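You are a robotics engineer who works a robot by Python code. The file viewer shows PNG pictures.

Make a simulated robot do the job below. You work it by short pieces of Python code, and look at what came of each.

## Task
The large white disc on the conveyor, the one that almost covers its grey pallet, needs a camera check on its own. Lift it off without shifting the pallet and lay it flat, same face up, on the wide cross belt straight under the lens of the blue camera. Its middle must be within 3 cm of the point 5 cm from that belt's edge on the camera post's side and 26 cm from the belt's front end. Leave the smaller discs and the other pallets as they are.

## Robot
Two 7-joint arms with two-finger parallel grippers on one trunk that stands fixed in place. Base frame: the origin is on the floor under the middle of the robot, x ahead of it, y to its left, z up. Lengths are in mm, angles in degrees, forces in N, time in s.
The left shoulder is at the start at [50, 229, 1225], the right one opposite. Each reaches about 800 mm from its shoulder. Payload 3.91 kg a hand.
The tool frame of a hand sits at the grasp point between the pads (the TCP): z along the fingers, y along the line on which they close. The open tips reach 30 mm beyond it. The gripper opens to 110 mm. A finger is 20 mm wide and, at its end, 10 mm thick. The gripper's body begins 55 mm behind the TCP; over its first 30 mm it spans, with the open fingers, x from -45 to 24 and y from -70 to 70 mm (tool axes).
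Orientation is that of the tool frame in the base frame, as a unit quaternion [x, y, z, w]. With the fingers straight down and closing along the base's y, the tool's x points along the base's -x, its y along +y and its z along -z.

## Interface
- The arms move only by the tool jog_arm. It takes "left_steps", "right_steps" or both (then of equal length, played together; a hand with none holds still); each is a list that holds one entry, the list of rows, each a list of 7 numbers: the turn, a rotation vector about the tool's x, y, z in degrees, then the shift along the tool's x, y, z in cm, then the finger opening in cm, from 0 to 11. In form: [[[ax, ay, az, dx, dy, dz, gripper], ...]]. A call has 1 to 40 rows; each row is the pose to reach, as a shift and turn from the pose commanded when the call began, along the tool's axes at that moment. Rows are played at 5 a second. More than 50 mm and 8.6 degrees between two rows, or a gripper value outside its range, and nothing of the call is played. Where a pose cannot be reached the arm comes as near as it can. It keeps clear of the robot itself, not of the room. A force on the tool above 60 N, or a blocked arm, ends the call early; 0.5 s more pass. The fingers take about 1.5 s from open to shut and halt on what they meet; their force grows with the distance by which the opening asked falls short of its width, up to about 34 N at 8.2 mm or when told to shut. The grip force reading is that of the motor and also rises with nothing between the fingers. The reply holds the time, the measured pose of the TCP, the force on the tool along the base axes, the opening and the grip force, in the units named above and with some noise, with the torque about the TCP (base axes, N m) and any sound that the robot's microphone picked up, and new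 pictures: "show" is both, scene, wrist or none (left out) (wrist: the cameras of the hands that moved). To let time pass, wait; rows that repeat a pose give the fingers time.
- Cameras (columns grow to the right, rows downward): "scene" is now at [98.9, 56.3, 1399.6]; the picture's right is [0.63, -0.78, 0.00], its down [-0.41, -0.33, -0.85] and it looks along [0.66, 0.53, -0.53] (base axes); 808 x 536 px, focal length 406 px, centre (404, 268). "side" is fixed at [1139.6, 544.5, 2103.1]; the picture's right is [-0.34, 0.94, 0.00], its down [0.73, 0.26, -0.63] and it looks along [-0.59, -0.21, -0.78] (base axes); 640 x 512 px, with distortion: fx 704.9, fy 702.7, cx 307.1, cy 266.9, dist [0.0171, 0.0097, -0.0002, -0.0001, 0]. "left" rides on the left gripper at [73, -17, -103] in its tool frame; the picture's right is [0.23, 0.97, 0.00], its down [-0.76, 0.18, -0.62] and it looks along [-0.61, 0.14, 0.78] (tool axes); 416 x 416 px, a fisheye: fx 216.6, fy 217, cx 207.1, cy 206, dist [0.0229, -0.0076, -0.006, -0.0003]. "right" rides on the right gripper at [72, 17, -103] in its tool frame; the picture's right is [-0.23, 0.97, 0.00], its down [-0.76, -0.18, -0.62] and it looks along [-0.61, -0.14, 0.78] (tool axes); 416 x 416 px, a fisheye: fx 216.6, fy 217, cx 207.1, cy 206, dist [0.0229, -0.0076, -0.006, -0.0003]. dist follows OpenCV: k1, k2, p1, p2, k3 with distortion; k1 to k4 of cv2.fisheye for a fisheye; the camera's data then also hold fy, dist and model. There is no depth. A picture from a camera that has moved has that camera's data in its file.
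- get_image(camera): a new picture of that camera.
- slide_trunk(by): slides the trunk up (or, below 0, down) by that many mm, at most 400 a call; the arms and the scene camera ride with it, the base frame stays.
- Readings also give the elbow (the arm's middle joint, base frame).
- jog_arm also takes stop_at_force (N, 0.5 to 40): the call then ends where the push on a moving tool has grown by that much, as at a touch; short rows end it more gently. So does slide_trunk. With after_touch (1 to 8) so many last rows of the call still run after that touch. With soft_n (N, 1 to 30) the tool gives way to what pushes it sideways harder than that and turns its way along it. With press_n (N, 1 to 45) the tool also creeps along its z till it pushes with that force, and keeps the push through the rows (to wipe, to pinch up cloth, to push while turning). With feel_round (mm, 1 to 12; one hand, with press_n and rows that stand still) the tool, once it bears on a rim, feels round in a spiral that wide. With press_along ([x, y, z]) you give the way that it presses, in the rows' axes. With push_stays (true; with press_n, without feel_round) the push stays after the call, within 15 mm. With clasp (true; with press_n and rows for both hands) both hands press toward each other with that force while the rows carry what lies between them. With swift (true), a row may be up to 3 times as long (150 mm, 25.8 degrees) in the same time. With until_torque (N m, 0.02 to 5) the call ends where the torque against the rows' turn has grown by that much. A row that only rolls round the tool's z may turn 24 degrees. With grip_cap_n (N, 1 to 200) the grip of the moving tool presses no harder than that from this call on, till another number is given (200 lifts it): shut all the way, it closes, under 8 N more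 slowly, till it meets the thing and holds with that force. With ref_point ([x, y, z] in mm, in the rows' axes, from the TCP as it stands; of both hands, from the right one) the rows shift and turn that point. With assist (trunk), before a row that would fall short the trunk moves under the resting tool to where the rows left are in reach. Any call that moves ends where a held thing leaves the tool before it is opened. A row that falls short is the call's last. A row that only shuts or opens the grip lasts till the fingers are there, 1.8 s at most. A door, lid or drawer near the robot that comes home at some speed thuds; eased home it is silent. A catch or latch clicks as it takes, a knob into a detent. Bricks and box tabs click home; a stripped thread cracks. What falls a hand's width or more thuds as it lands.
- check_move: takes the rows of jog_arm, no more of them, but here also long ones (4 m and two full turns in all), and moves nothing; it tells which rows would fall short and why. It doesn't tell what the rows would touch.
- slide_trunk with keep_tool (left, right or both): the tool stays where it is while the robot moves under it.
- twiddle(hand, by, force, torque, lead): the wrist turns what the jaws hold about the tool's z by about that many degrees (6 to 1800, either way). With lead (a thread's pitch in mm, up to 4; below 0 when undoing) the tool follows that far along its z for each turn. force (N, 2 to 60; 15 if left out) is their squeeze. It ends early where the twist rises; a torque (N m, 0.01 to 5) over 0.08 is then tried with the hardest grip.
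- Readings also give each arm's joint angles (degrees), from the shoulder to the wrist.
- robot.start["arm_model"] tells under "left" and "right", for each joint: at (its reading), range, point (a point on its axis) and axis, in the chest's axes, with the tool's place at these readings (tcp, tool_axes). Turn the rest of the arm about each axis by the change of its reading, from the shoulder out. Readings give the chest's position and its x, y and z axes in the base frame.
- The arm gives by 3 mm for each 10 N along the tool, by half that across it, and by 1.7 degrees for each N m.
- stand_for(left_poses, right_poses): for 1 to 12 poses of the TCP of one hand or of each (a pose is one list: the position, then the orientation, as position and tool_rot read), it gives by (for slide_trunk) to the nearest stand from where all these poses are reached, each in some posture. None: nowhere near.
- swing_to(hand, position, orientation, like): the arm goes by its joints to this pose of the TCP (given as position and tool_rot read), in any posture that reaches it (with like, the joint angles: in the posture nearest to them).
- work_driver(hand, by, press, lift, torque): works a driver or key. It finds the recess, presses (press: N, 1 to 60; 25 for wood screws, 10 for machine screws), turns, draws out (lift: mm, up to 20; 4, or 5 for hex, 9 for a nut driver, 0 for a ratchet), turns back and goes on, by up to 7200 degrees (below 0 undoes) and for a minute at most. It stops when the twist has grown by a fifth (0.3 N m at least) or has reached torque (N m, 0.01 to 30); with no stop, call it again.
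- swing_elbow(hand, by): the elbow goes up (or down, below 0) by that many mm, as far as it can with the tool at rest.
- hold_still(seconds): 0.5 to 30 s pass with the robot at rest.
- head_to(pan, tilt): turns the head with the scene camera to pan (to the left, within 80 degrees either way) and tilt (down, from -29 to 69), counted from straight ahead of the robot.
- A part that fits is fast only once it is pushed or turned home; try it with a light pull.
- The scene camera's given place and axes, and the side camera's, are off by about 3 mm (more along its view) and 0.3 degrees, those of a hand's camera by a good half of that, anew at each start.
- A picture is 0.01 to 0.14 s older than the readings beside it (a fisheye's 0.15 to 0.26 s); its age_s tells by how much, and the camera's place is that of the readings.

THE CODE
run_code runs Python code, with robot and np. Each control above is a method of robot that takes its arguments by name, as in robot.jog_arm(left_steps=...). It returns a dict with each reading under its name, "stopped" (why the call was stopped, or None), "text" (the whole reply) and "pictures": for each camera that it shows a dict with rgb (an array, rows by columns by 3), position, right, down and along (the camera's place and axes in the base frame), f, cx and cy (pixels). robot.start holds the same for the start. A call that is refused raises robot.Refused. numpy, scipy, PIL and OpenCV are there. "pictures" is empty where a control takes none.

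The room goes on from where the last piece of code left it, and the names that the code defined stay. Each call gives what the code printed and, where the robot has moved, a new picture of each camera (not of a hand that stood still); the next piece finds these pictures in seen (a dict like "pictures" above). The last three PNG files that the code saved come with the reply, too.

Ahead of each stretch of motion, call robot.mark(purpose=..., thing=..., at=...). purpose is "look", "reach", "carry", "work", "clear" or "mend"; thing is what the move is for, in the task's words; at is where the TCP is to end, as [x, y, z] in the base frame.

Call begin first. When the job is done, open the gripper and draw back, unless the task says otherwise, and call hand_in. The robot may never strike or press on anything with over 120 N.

Request:
begin()

```text
The code runs in /workdir/runs/start0.
time: 0.0
left_position: [325.9, 486.2, 1338.2]
left_tool_rot: [-0.001, 1.0, 0.0, 0.0]
left_contact_force: [0.2, 0.4, 0.1]
left_moment: [0.04, -0.02, 0.0]
left_finger_gap: 109.8
left_grasp_force: 0.0
left_joint angles: [7.3, 130.0, 7.1, 82.8, 129.3, -107.4, -1.0]
left_elbow: [44.5, 467.1, 1427.7]
right_position: [351.8, 14.3, 1352.9]
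right_tool_rot: [-0.001, 1.0, 0.0, 0.0]
right_contact_force: [0.2, 0.0, 0.8]
right_moment: [0.0, -0.02, -0.01]
right_finger_gap: 109.9
right_grasp_force: 0.0
right_joint angles: [125.2, 7.2, -73.8, 77.1, 122.7, -114.7, 82.4]
right_elbow: [299.4, -249.0, 1407.3]
trunk travel left (down, up): [-445.0, 58.0]
chest position: [-0.2, 0.8, 1224.9]
chest axes: [[1.0, -0.0002, 0.0], [0.0002, 1.0, 0.0], [0.0, 0.0, 1.0]]
head pan, tilt: [39.0, 31.9]
at 0 s; pictures: scene, right, left, side
```

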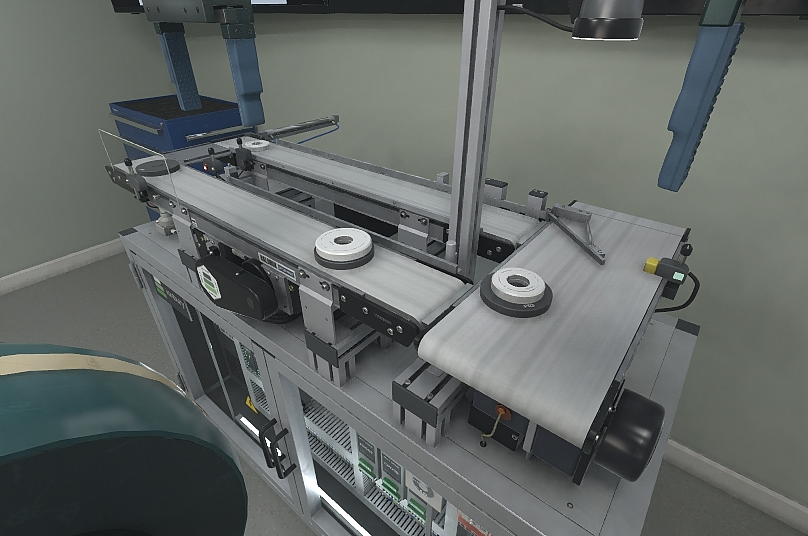

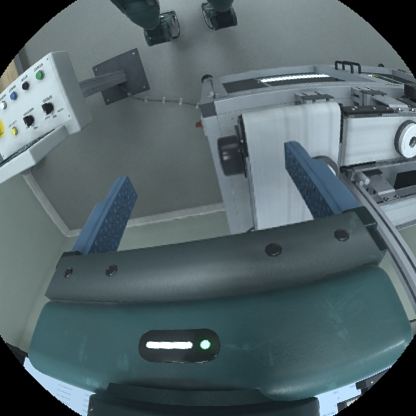

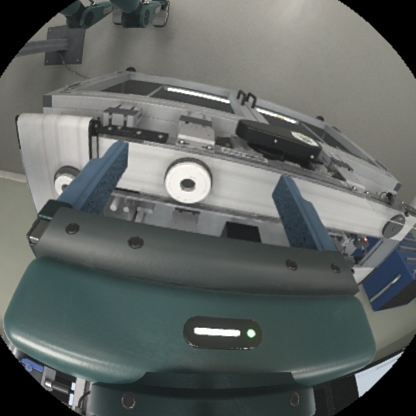

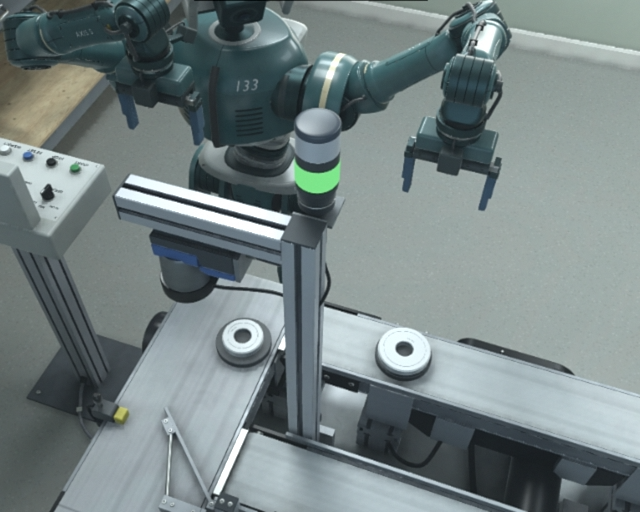

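```python
import numpy as np, cv2
from PIL import Image
S=robot.start
print(S.keys())
P=S['pictures']
for k,v in P.items():
    print(k,{a:(b if a!='rgb' else b.shape) for a,b in v.items()})
print(S['arm_model'])
def crop(pic,box,scale,name):
    im=Image.fromarray(pic['rgb']).crop(box)
    im=im.resize((im.width*scale,im.height*scale),Image.BICUBIC); im.save(name)
crop(P['scene'],(280,160,740,480),3,'a.png')
crop(P['side'],(40,200,480,512),3,'b.png')
crop(P['left'],(0,60,300,260),4,'c.png')
```

```text
dict_keys(['stopped', 'text', 'time', 'left_position', 'left_tool_rot', 'left_contact_force', 'left_moment', 'left_finger_gap', 'left_grasp_force', 'left_joint angles', 'left_elbow', 'right_position', 'right_tool_rot', 'right_contact_force', 'right_moment', 'right_finger_gap', 'right_grasp_force', 'right_joint angles', 'right_elbow', 'trunk travel left (down, up)', 'chest position', 'chest axes', 'head pan, tilt', 'pictures', 'arm_model'])
scene {'position': array([  98.9,   56.3, 1399.6]), 'right': array([ 0.6292, -0.7773,  0.    ]), 'down': array([-0.4113, -0.3329, -0.8485]), 'along': array([ 0.6596,  0.5339, -0.5291]), 'f': 406.3, 'cx': 404.0, 'cy': 268.0, 'age_s': 0.114, 'rgb': (536, 808, 3)}
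right {'position': array([ 281. ,   30.2, 1455.8]), 'right': array([ 2.291e-01,  9.734e-01, -3.000e-04]), 'down': array([ 0.7617, -0.1791,  0.6226]), 'along': array([ 0.606 , -0.1428, -0.7826]), 'f': 216.6, 'cx': 207.1, 'cy': 206.0, 'fy': 217.0, 'dist': array([ 0.0229, -0.0076, -0.006 , -0.0003]), 'model': 'fisheye', 'age_s': 0.202, 'rgb': (416, 416, 3)}
left {'position': array([ 253.9,  468.6, 1441.5]), 'right': array([-2.249e-01,  9.744e-01, -7.000e-04]), 'down': array([0.7606, 0.176 , 0.6251]), 'along': array([ 0.6092,  0.1399, -0.7807]), 'f': 216.6, 'cx': 207.1, 'cy': 206.0, 'fy': 217.0, 'dist': array([ 0.0229, -0.0076, -0.006 , -0.0003]), 'model': 'fisheye', 'age_s': 0.184, 'rgb': (416, 416, 3)}
side {'position': array([1139.6,  544.5, 2103.1]), 'right': array([-0.337 ,  0.9415,  0.    ]), 'down': array([ 0.7306,  0.2615, -0.6308]), 'along': array([-0.5939, -0.2126, -0.7759]), 'f': 704.9, 'cx': 307.1, 'cy': 266.9, 'fy': 702.7, 'dist': array([ 0.0171,  0.0097, -0.0002, -0.0001,  0.    ]), 'model': 'radial', 'age_s': 0.115, 'rgb': (512, 640, 3)}
{'left': {'at': [7.3, 130.0, 7.13, 82.8, 129.33, -107.36, -1.01], 'range': [[-66.0, 170.0], [-23.0, 147.0], [-147.0, 147.0], [2.0, 144.0], [-164.0, 164.0], [-115.0, 115.0], [-172.0, 172.0]], 'point': [[50.0, 164.6, 0.0], [50.0, 229.0, 0.0], [42.4, 300.2, 59.3], [44.1, 464.9, 202.1], [131.7, 481.9, 242.8], [326.3, 485.3, 303.7], [326.3, 485.3, 248.7]], 'axis': [[0.0, -1.0, 0.0], [0.9919, 0.0, 0.1271], [0.0817, -0.766, -0.6376], [0.2198, 0.6378, -0.7381], [-0.9542, -0.0168, -0.2986], [0.0176, -0.9998, -0.0001], [-0.0003, -0.0001, 1.0]], 'slides': [False, False, False, False, False, False, False], 'tcp': [326.4, 485.3, 113.7], 'tool_axes': [[-1.0, 0.0, -0.0003], [0.0, 1.0, 0.0001], [0.0003, 0.0001, -1.0]]}, 'right': {'at': [125.21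, 7.23, -73.79, 77.11, 122.72, -114.7, 82.41], 'range': [[-66.0, 170.0], [-23.0, 147.0], [-147.0, 147.0], [2.0, 144.0], [-164.0, 164.0], [-115.0, 115.0], [-172.0, 172.0]], 'point': [[50.0, -164.6, 0.0], [50.0, -229.0, 0.0], [125.4, -240.7, 53.2], [300.0, -249.0, 183.3], [327.7, -169.2, 233.2], [352.2, 14.5, 318.5], [352.2, 14.5, 263.5]], 'axis': [[0.0, -1.0, 0.0], [0.5765, 0.0, -0.8171], [0.8106, -0.1258, 0.5719], [-0.5823, -0.277, 0.7643], [0.1202, 0.9005, 0.4179], [0.9912, -0.1323, 0.0], [0.0, 0.0001, -1.0]], 'slides': [False, False, False, False, False, False, False], 'tcp': [352.2, 14.5, 128.5], 'tool_axes': [[-1.0, 0.0003, 0.0], [0.0003, 1.0, 0.0001], [0.0, 0.0001, -1.0]]}}
at 0 s; pictures: a.png, b.png, c.png
```

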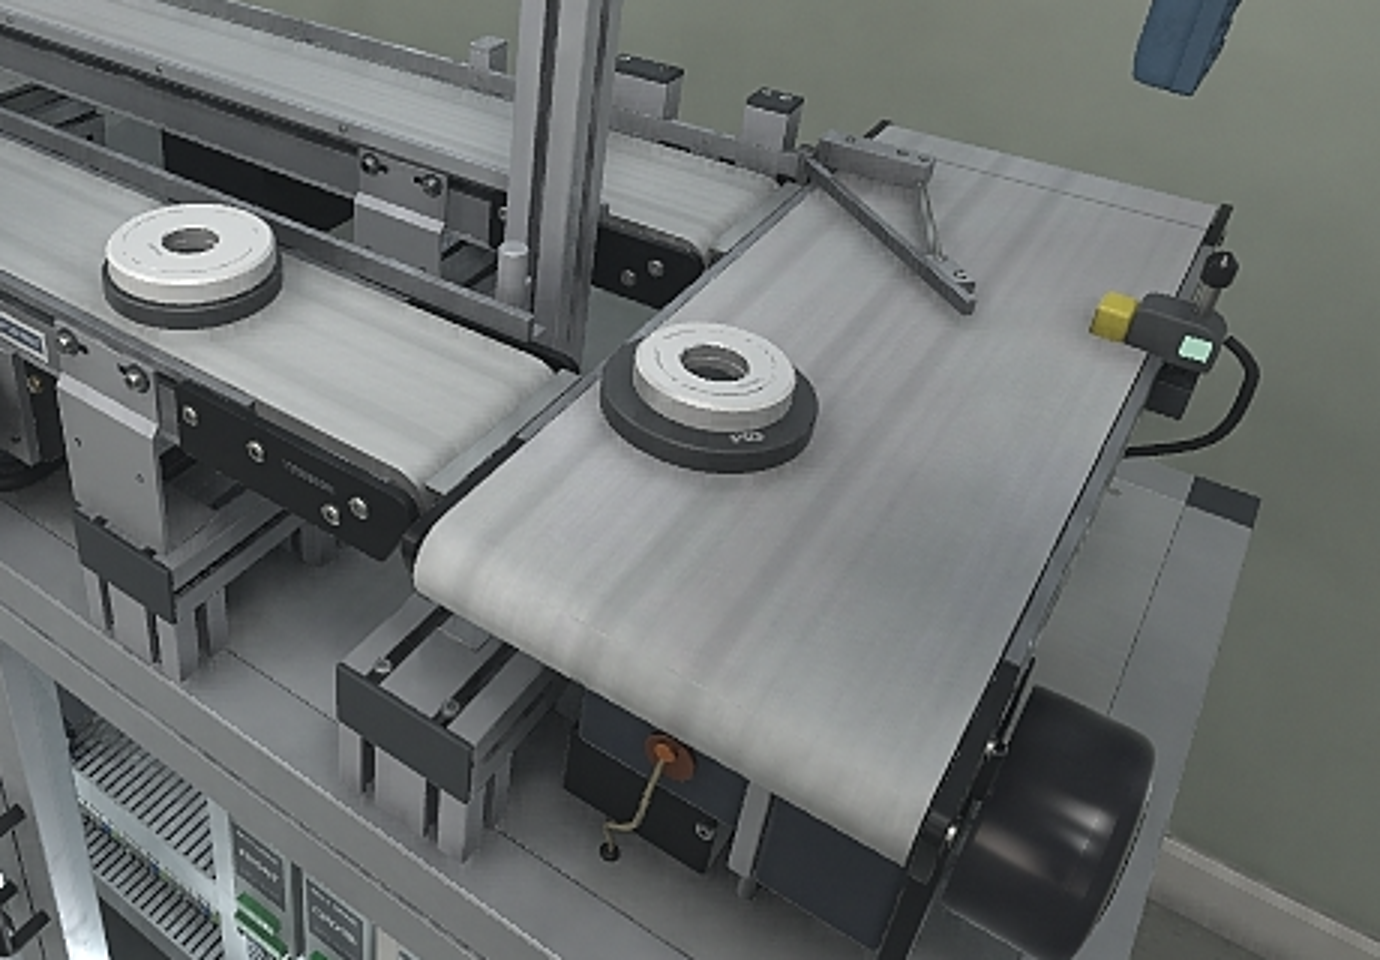

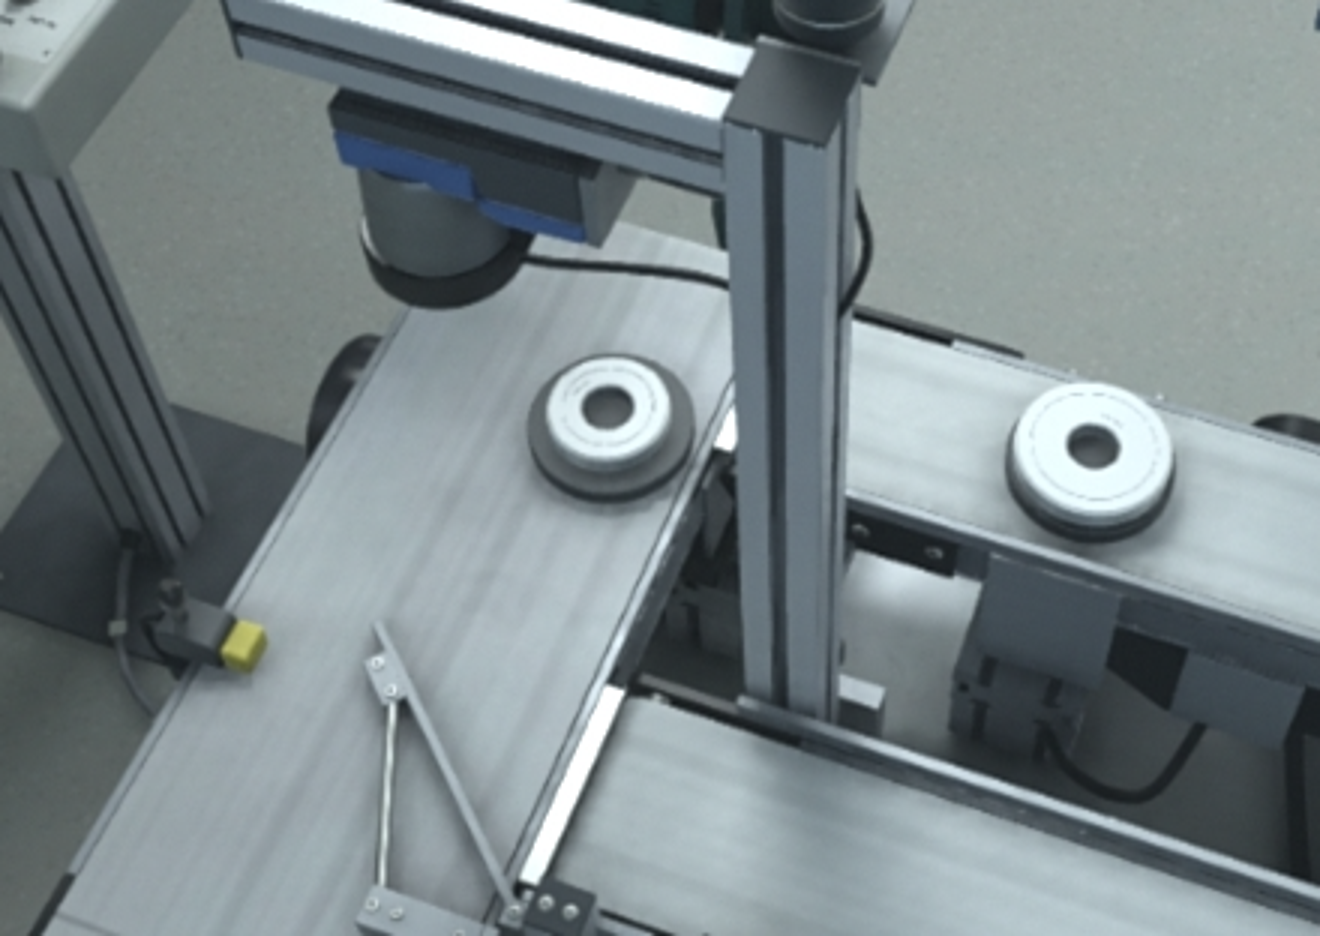

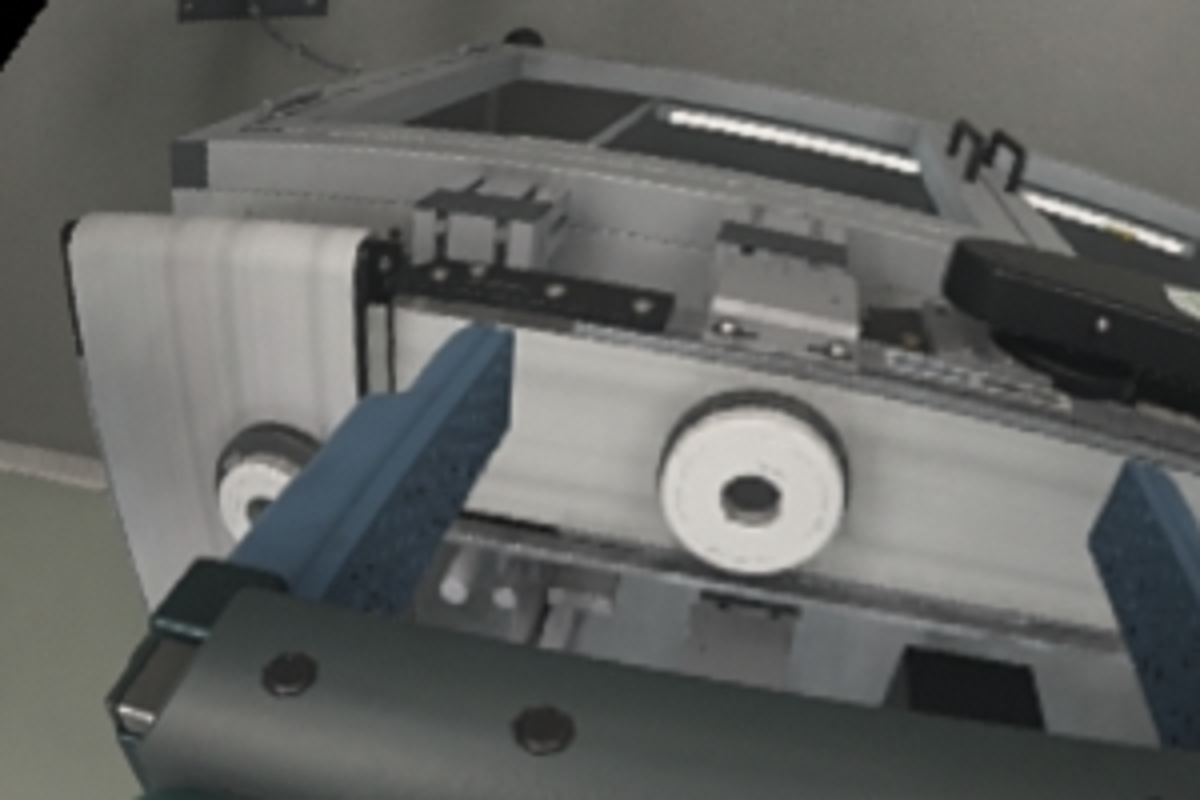

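```python
from scipy.spatial.transform import Rotation as Rot
from scipy.optimize import least_squares
def camR(p): 
    M=np.array([p['right'],p['down'],p['along']]); u,s,vt=np.linalg.svd(M); return u@vt
def K(p): return np.array([[p['f'],0,p['cx']],[0,p.get('fy',p['f']),p['cy']],[0,0,1.]])
def ray(p,uv):
    uv=np.array(uv,float).reshape(-1,1,2)
    m=p.get('model')
    if m=='fisheye': n=cv2.fisheye.undistortPoints(uv,K(p),np.array(p['dist'],float))
    elif m=='radial': n=cv2.undistortPoints(uv,K(p),np.array(p['dist'],float))
    else: n=cv2.undistortPoints(uv,K(p),None)
    n=n.reshape(-1,2); d=np.c_[n,np.ones(len(n))]@camR(p)
    d/=np.linalg.norm(d,axis=1)[:,None]
    return d if len(d)>1 else d[0]
def proj(p,X):
    X=np.array(X,float).reshape(-1,3); c=(X-p['position'])@camR(p).T
    m=p.get('model'); z=np.zeros(3)
    if m=='fisheye':
        r=np.hypot(c[:,0],c[:,1]); th=np.arctan2(r,c[:,2]); k=p['dist']
        td=th*(1+k[0]*th**2+k[1]*th**4+k[2]*th**6+k[3]*th**8)
        u=np.c_[p['f']*td*c[:,0]/r+p['cx'],p['fy']*td*c[:,1]/r+p['cy']]
    else:
        u=cv2.projectPoints(c.reshape(-1,1,3),z,z,K(p),np.array(p['dist'],float) if m=='radial' else None)[0].reshape(-1,2)
    return u if len(u)>1 else u[0]
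def tri(*obs):
    A=np.zeros((3,3));b=np.zeros(3)
    for p,uv in obs:
        d=ray(p,uv);M=np.eye(3)-np.outer(d,d);A+=M;b+=M@p['position']
    X=np.linalg.solve(A,b)
    return X.round(1),[ (proj(p,X)-uv).round(1) for p,uv in obs]
def onz(p,uv,z):
    d=np.atleast_2d(ray(p,uv)); X=p['position']+d*((z-p['position'][2])/d[:,2])[:,None]
    return X if len(X)>1 else X[0]
sc,sd,lf,rt=P['scene'],P['side'],P['left'],P['right']
A=lambda x,y:(280+(x+.5)/3-.5,160+(y+.5)/3-.5)
B=lambda x,y:(40+(x+.5)/3-.5,200+(y+.5)/3-.5)
C=lambda x,y:((x+.5)/4-.5,60+(y+.5)/4-.5)
print('big',tri((sc,A(190,241)),(sd,B(1093,446)),(lf,C(751,499))))
print('big',tri((sc,A(190,241)),(sd,B(1093,446))))
print('small',tri((sc,A(714,362)),(sd,B(608,407))))
print('deflector tip',tri((sc,A(970,297)),(sd,B(377,624))))
print('yellow',tri((sc,A(1113,302)),(sd,B(245,638))))
crop(sc,(300,215,390,285),12,'a.png')
crop(sd,(365,315,445,395),12,'b.png')
crop(lf,(150,145,230,220),12,'c.png')
```

```text
big (array([ 479.3,  483.2, 1098.2]), [array([2.1, 0.7]), array([ 1.2, -1.1]), array([0.6, 0.1])])
big (array([ 479.5,  484. , 1098.1]), [array([1.9, 0.6]), array([ 1.6, -0.8])])
small (array([ 548. ,  219.5, 1098.1]), [array([2.8, 0.3]), array([ 2.2, -0. ])])
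deflector tip (array([ 709.1,  153.1, 1082.8]), [array([ 2.7, -0.1]), array([2.3, 0.4])])
yellow (array([ 741.9,   93.9, 1087.1]), [array([ 3.5, -0.2]), array([2.8, 0.7])])
at 0 s; pictures: a.png, b.png, c.png
```

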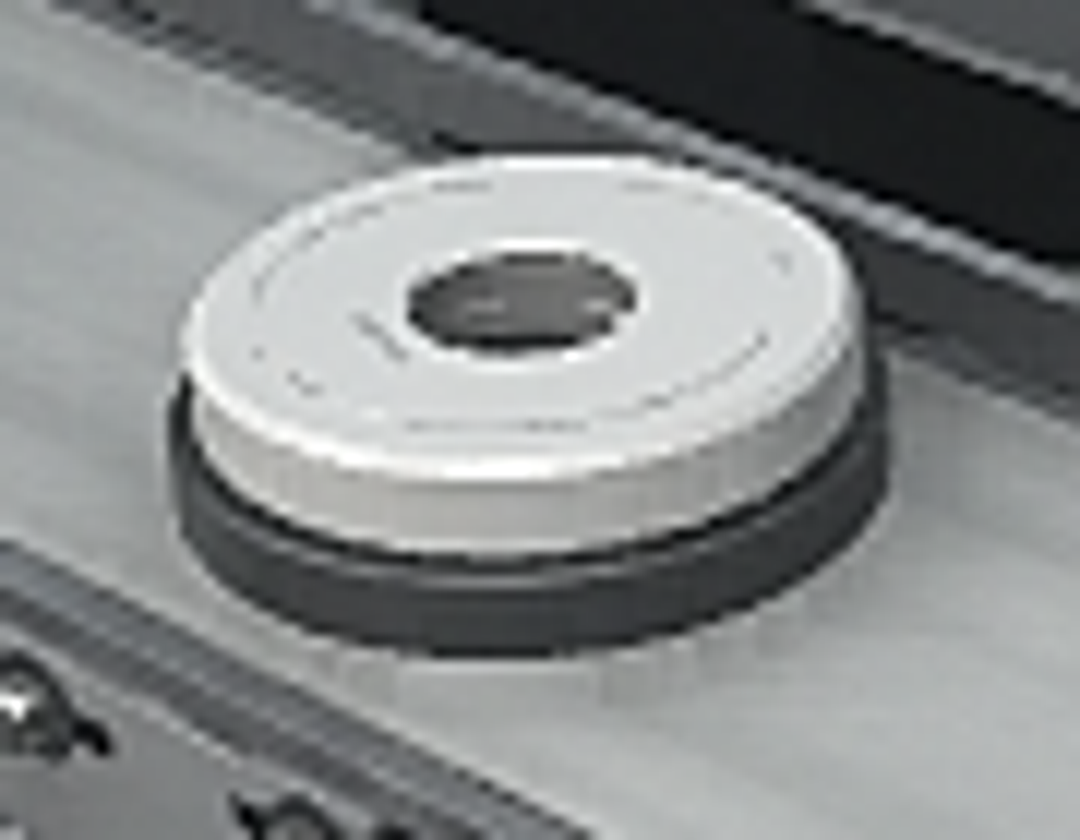

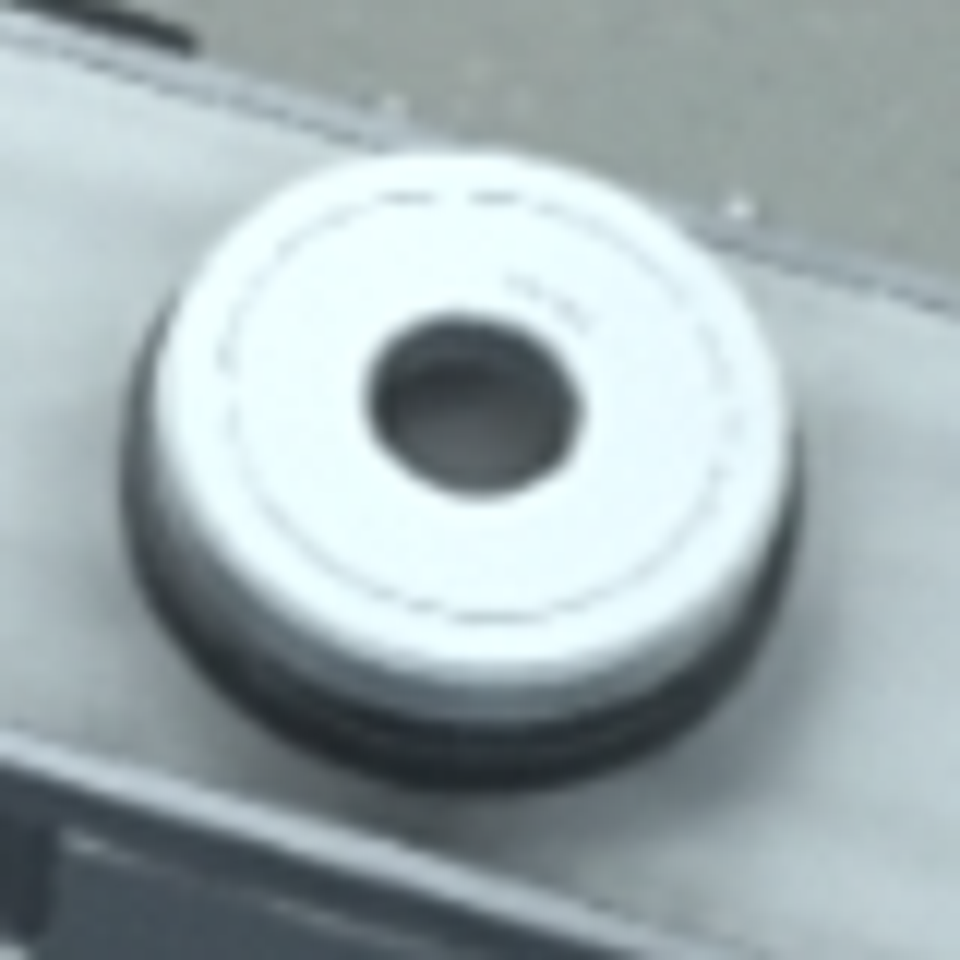

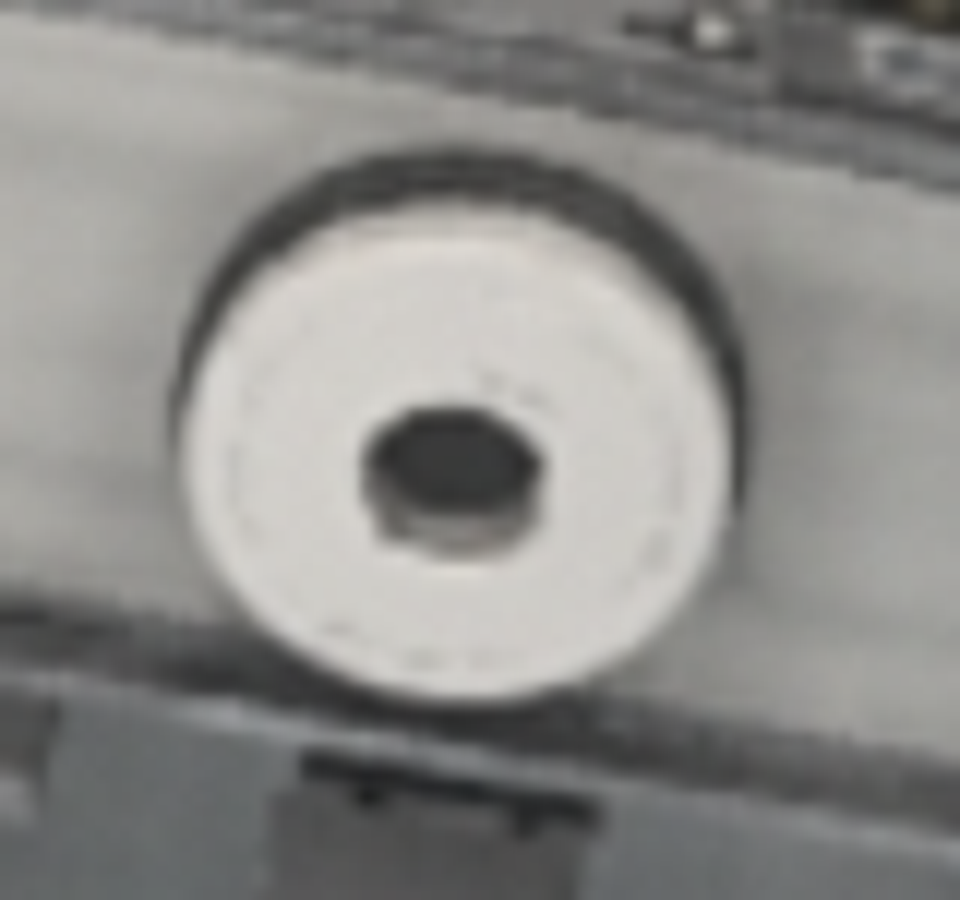

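```python
def avg(cam,n=6):
    L=[robot.get_image(camera=cam) for _ in range(n)]
    p=dict(L[-1]['pictures'][cam]); p['rgb']=np.mean([l['pictures'][cam]['rgb'].astype(float) for l in L],0).round().astype(np.uint8); 
    print(cam,L[-1].get('time'))
    return p
sc,sd,lf,rt=[avg(c,4) for c in ('scene','side','left','right')]
def circ(c,r,z,n=72):
    t=np.linspace(0,2*np.pi,n); return np.c_[c[0]+r*np.cos(t),c[1]+r*np.sin(t),np.full(n,z)]
def over(p,box,s,curves,name):
    im=Image.fromarray(p['rgb']).crop(box); im=np.array(im.resize((im.width*s,im.height*s),Image.BICUBIC))
    cols=[(255,0,0),(0,200,0),(0,0,255),(255,160,0),(255,0,255),(0,200,200)]
    for i,c in enumerate(curves):
        u=(np.atleast_2d(proj(p,c))-box[:2]+.5)*s-.5
        if len(u)==1: cv2.drawMarker(im,tuple(u[0].round().astype(int).tolist()),cols[i%6],cv2.MARKER_CROSS,14,1)
        else: cv2.polylines(im,[u.round().astype(np.int32)],False,cols[i%6],1,cv2.LINE_AA)
    Image.fromarray(im).save(name)
def fitc(X):
    r=least_squares(lambda q:np.hypot(X[:,0]-q[0],X[:,1]-q[1])-q[2],[*X[:,:2].mean(0),40]); return r.x.round(1),np.abs(r.fun).max().round(1)
def U(o,s,pts): return (np.array(pts,float)+.5)/s-.5+o
for z in (1094,1098,1102):
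    print(z,'scene',fitc(onz(sc,U((300,215),12,[(183,350),(250,250),(400,175),(560,154),(720,175),(830,245),(852,300),(800,385),(660,455),(500,480),(340,462),(230,410)]),z)),
    'side',fitc(onz(sd,U((365,315),12,[(157,390),(200,265),(320,175),(460,150),(620,185),(740,280),(790,420),(750,560),(640,645),(500,675),(340,640),(210,530)]),z)),
    'left',fitc(onz(lf,U((150,145),12,[(187,470),(230,335),(330,260),(460,238),(600,275),(690,355),(730,480),(690,600),(590,675),(460,700),(320,665),(220,575)]),z)))
for z in (1064,1068,1072,1076):
    print(z,'pallet bottom scene',fitc(onz(sc,U((300,215),12,[(178,510),(240,590),(360,640),(500,657),(660,635),(800,570),(885,470)]),z)),
    'side',fitc(onz(sd,U((365,315),12,[(122,500),(160,630),(280,740),(470,793),(640,755),(760,650),(802,510)]),z)),
    'left',fitc(onz(lf,U((150,145),12,[(170,410),(215,275),(320,180),(450,148),(590,180),(695,275),(745,410)]),z)))
def ortho(p,z,x0,x1,y0,y1,s,name):
    # up = +x, left = +y
    xs=np.arange(x1,x0,-1/s); ys=np.arange(y1,y0,-1/s)
    X,Y=np.meshgrid(xs,ys,indexing='ij'); u=proj(p,np.c_[X.ravel(),Y.ravel(),np.full(X.size,z)]).reshape(*X.shape,2).astype(np.float32)
    im=cv2.remap(p['rgb'],u[...,0],u[...,1],cv2.INTER_CUBIC)
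    for x in range(x0,x1,50):
        r=int((x1-x)*s); cv2.putText(im,str(x),(2,r-2),0,.45,(255,0,0),1)
        for y in range(y0,y1,50): cv2.drawMarker(im,(int((y1-y)*s),r),(255,0,0),cv2.MARKER_CROSS,7,1)
    for y in range(y0,y1,50): cv2.putText(im,str(y),(int((y1-y)*s)-10,14),0,.45,(255,0,0),1)
    Image.fromarray(im).save(name)
ortho(sc,1070,350,900,0,600,2,'a.png');ortho(sd,1070,350,900,0,600,2,'b.png');ortho(rt,1070,350,900,0,600,2,'c.png')
```

```text
scene None
side None
left None
right None
1094 scene (array([483.9, 493. ,  44.6]), np.float64(1.9)) side (array([479.1, 481.8,  43.9]), np.float64(0.8)) left (array([482.7, 482.8,  43.9]), np.float64(0.4))
1098 scene (array([478.9, 487.3,  44. ]), np.float64(1.9)) side (array([481.7, 482.1,  43.7]), np.float64(0.7)) left (array([480.1, 482.6,  43.4]), np.float64(0.4))
1102 scene (array([473.9, 481.6,  43.4]), np.float64(1.9)) side (array([484.3, 482.3,  43.6]), np.float64(0.7)) left (array([477.5, 482.4,  42.9]), np.float64(0.4))
1064 pallet bottom scene (array([489.8, 500.3,  48.1]), np.float64(0.9)) side (array([475.2, 481.2,  48.7]), np.float64(0.8)) left (array([488.2, 481.6,  48.9]), np.float64(1.3))
1068 pallet bottom scene (array([485.1, 495. ,  47.5]), np.float64(0.9)) side (array([477.8, 481.4,  48.5]), np.float64(0.8)) left (array([485.8, 481.5,  48.4]), np.float64(1.3))
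1072 pallet bottom scene (array([480.5, 489.7,  46.9]), np.float64(0.9)) side (array([480.3, 481.7,  48.3]), np.float64(0.8)) left (array([483.3, 481.4,  47.9]), np.float64(1.2))
1076 pallet bottom scene (array([475.8, 484.4,  46.3]), np.float64(0.8)) side (array([482.9, 481.9,  48.1]), np.float64(0.8)) left (array([480.8, 481.2,  47.4]), np.float64(1.2))
at 0 s; pictures: a.png, b.png, c.png
```

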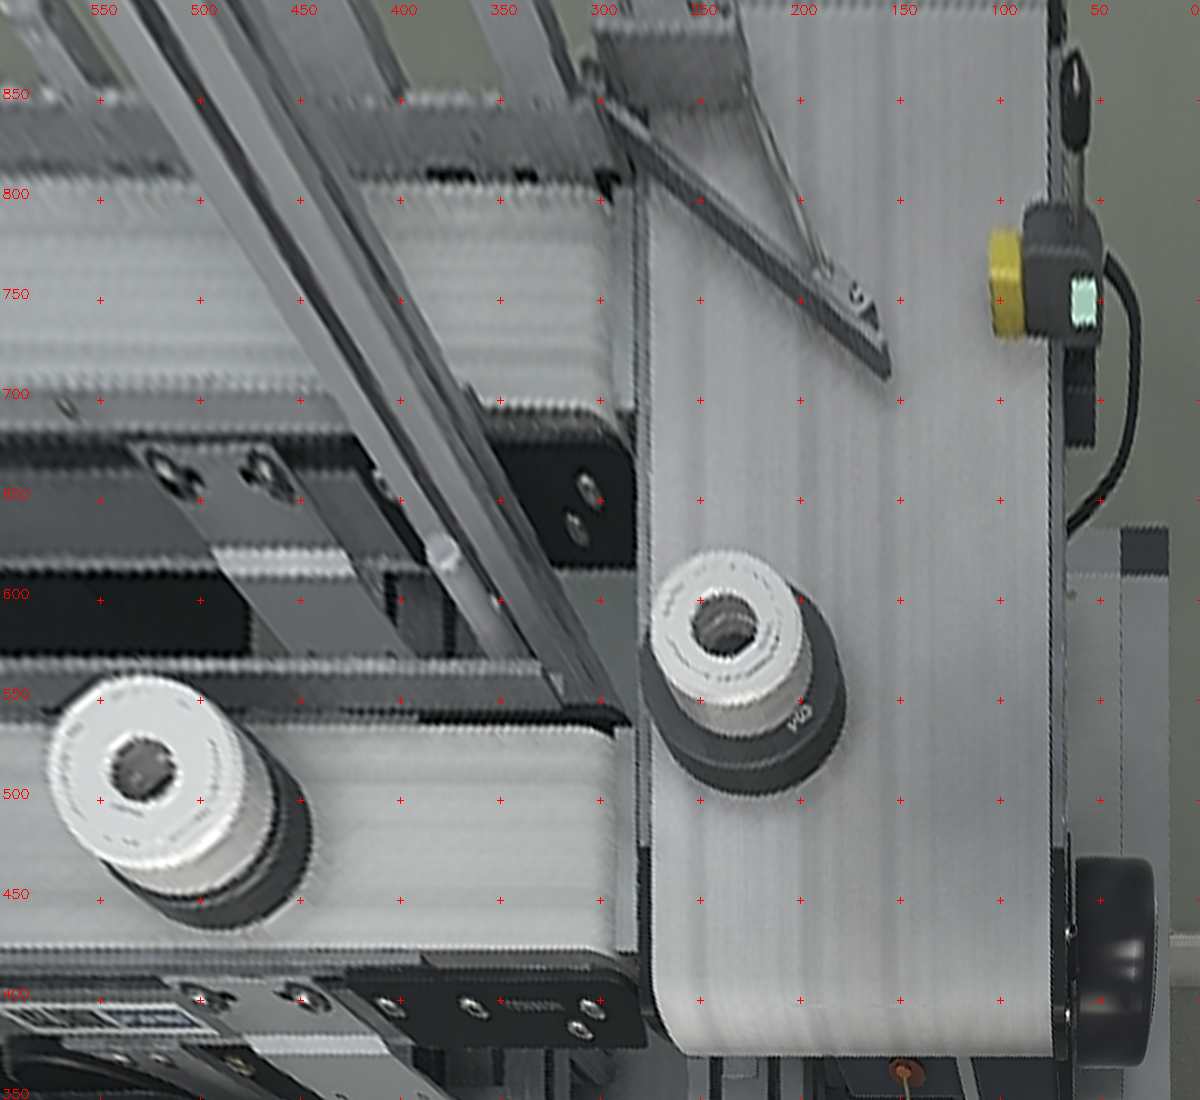

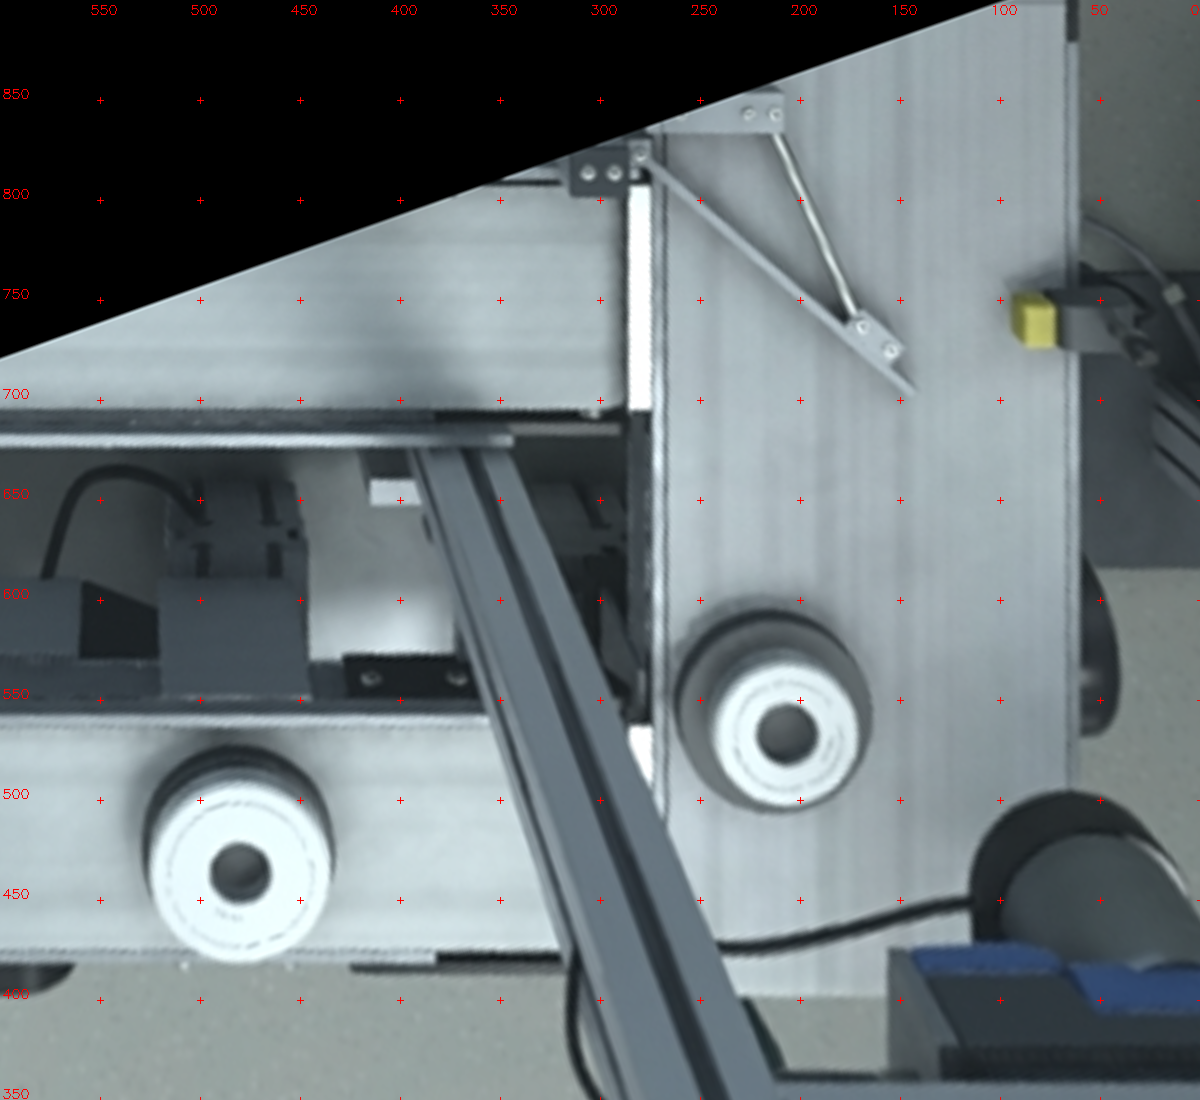

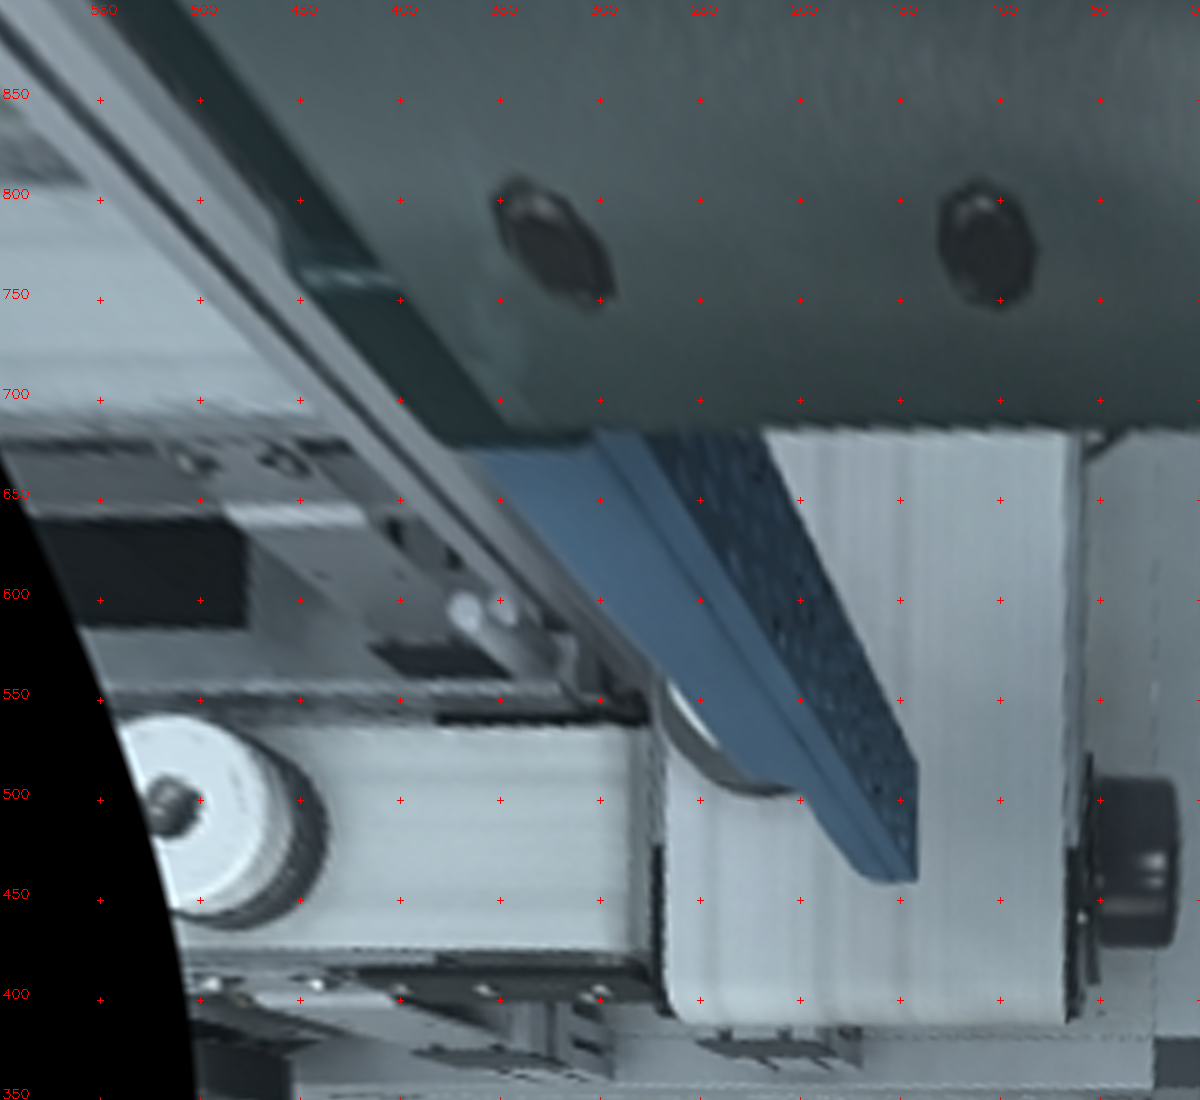

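```python
crop(sc,(420,0,680,300),4,'a.png')
crop(sd,(100,160,360,460),4,'b.png')
crop(rt,(200,60,416,416),4,'c.png')
```

```text
at 0 s; pictures: a.png, b.png, c.png
```

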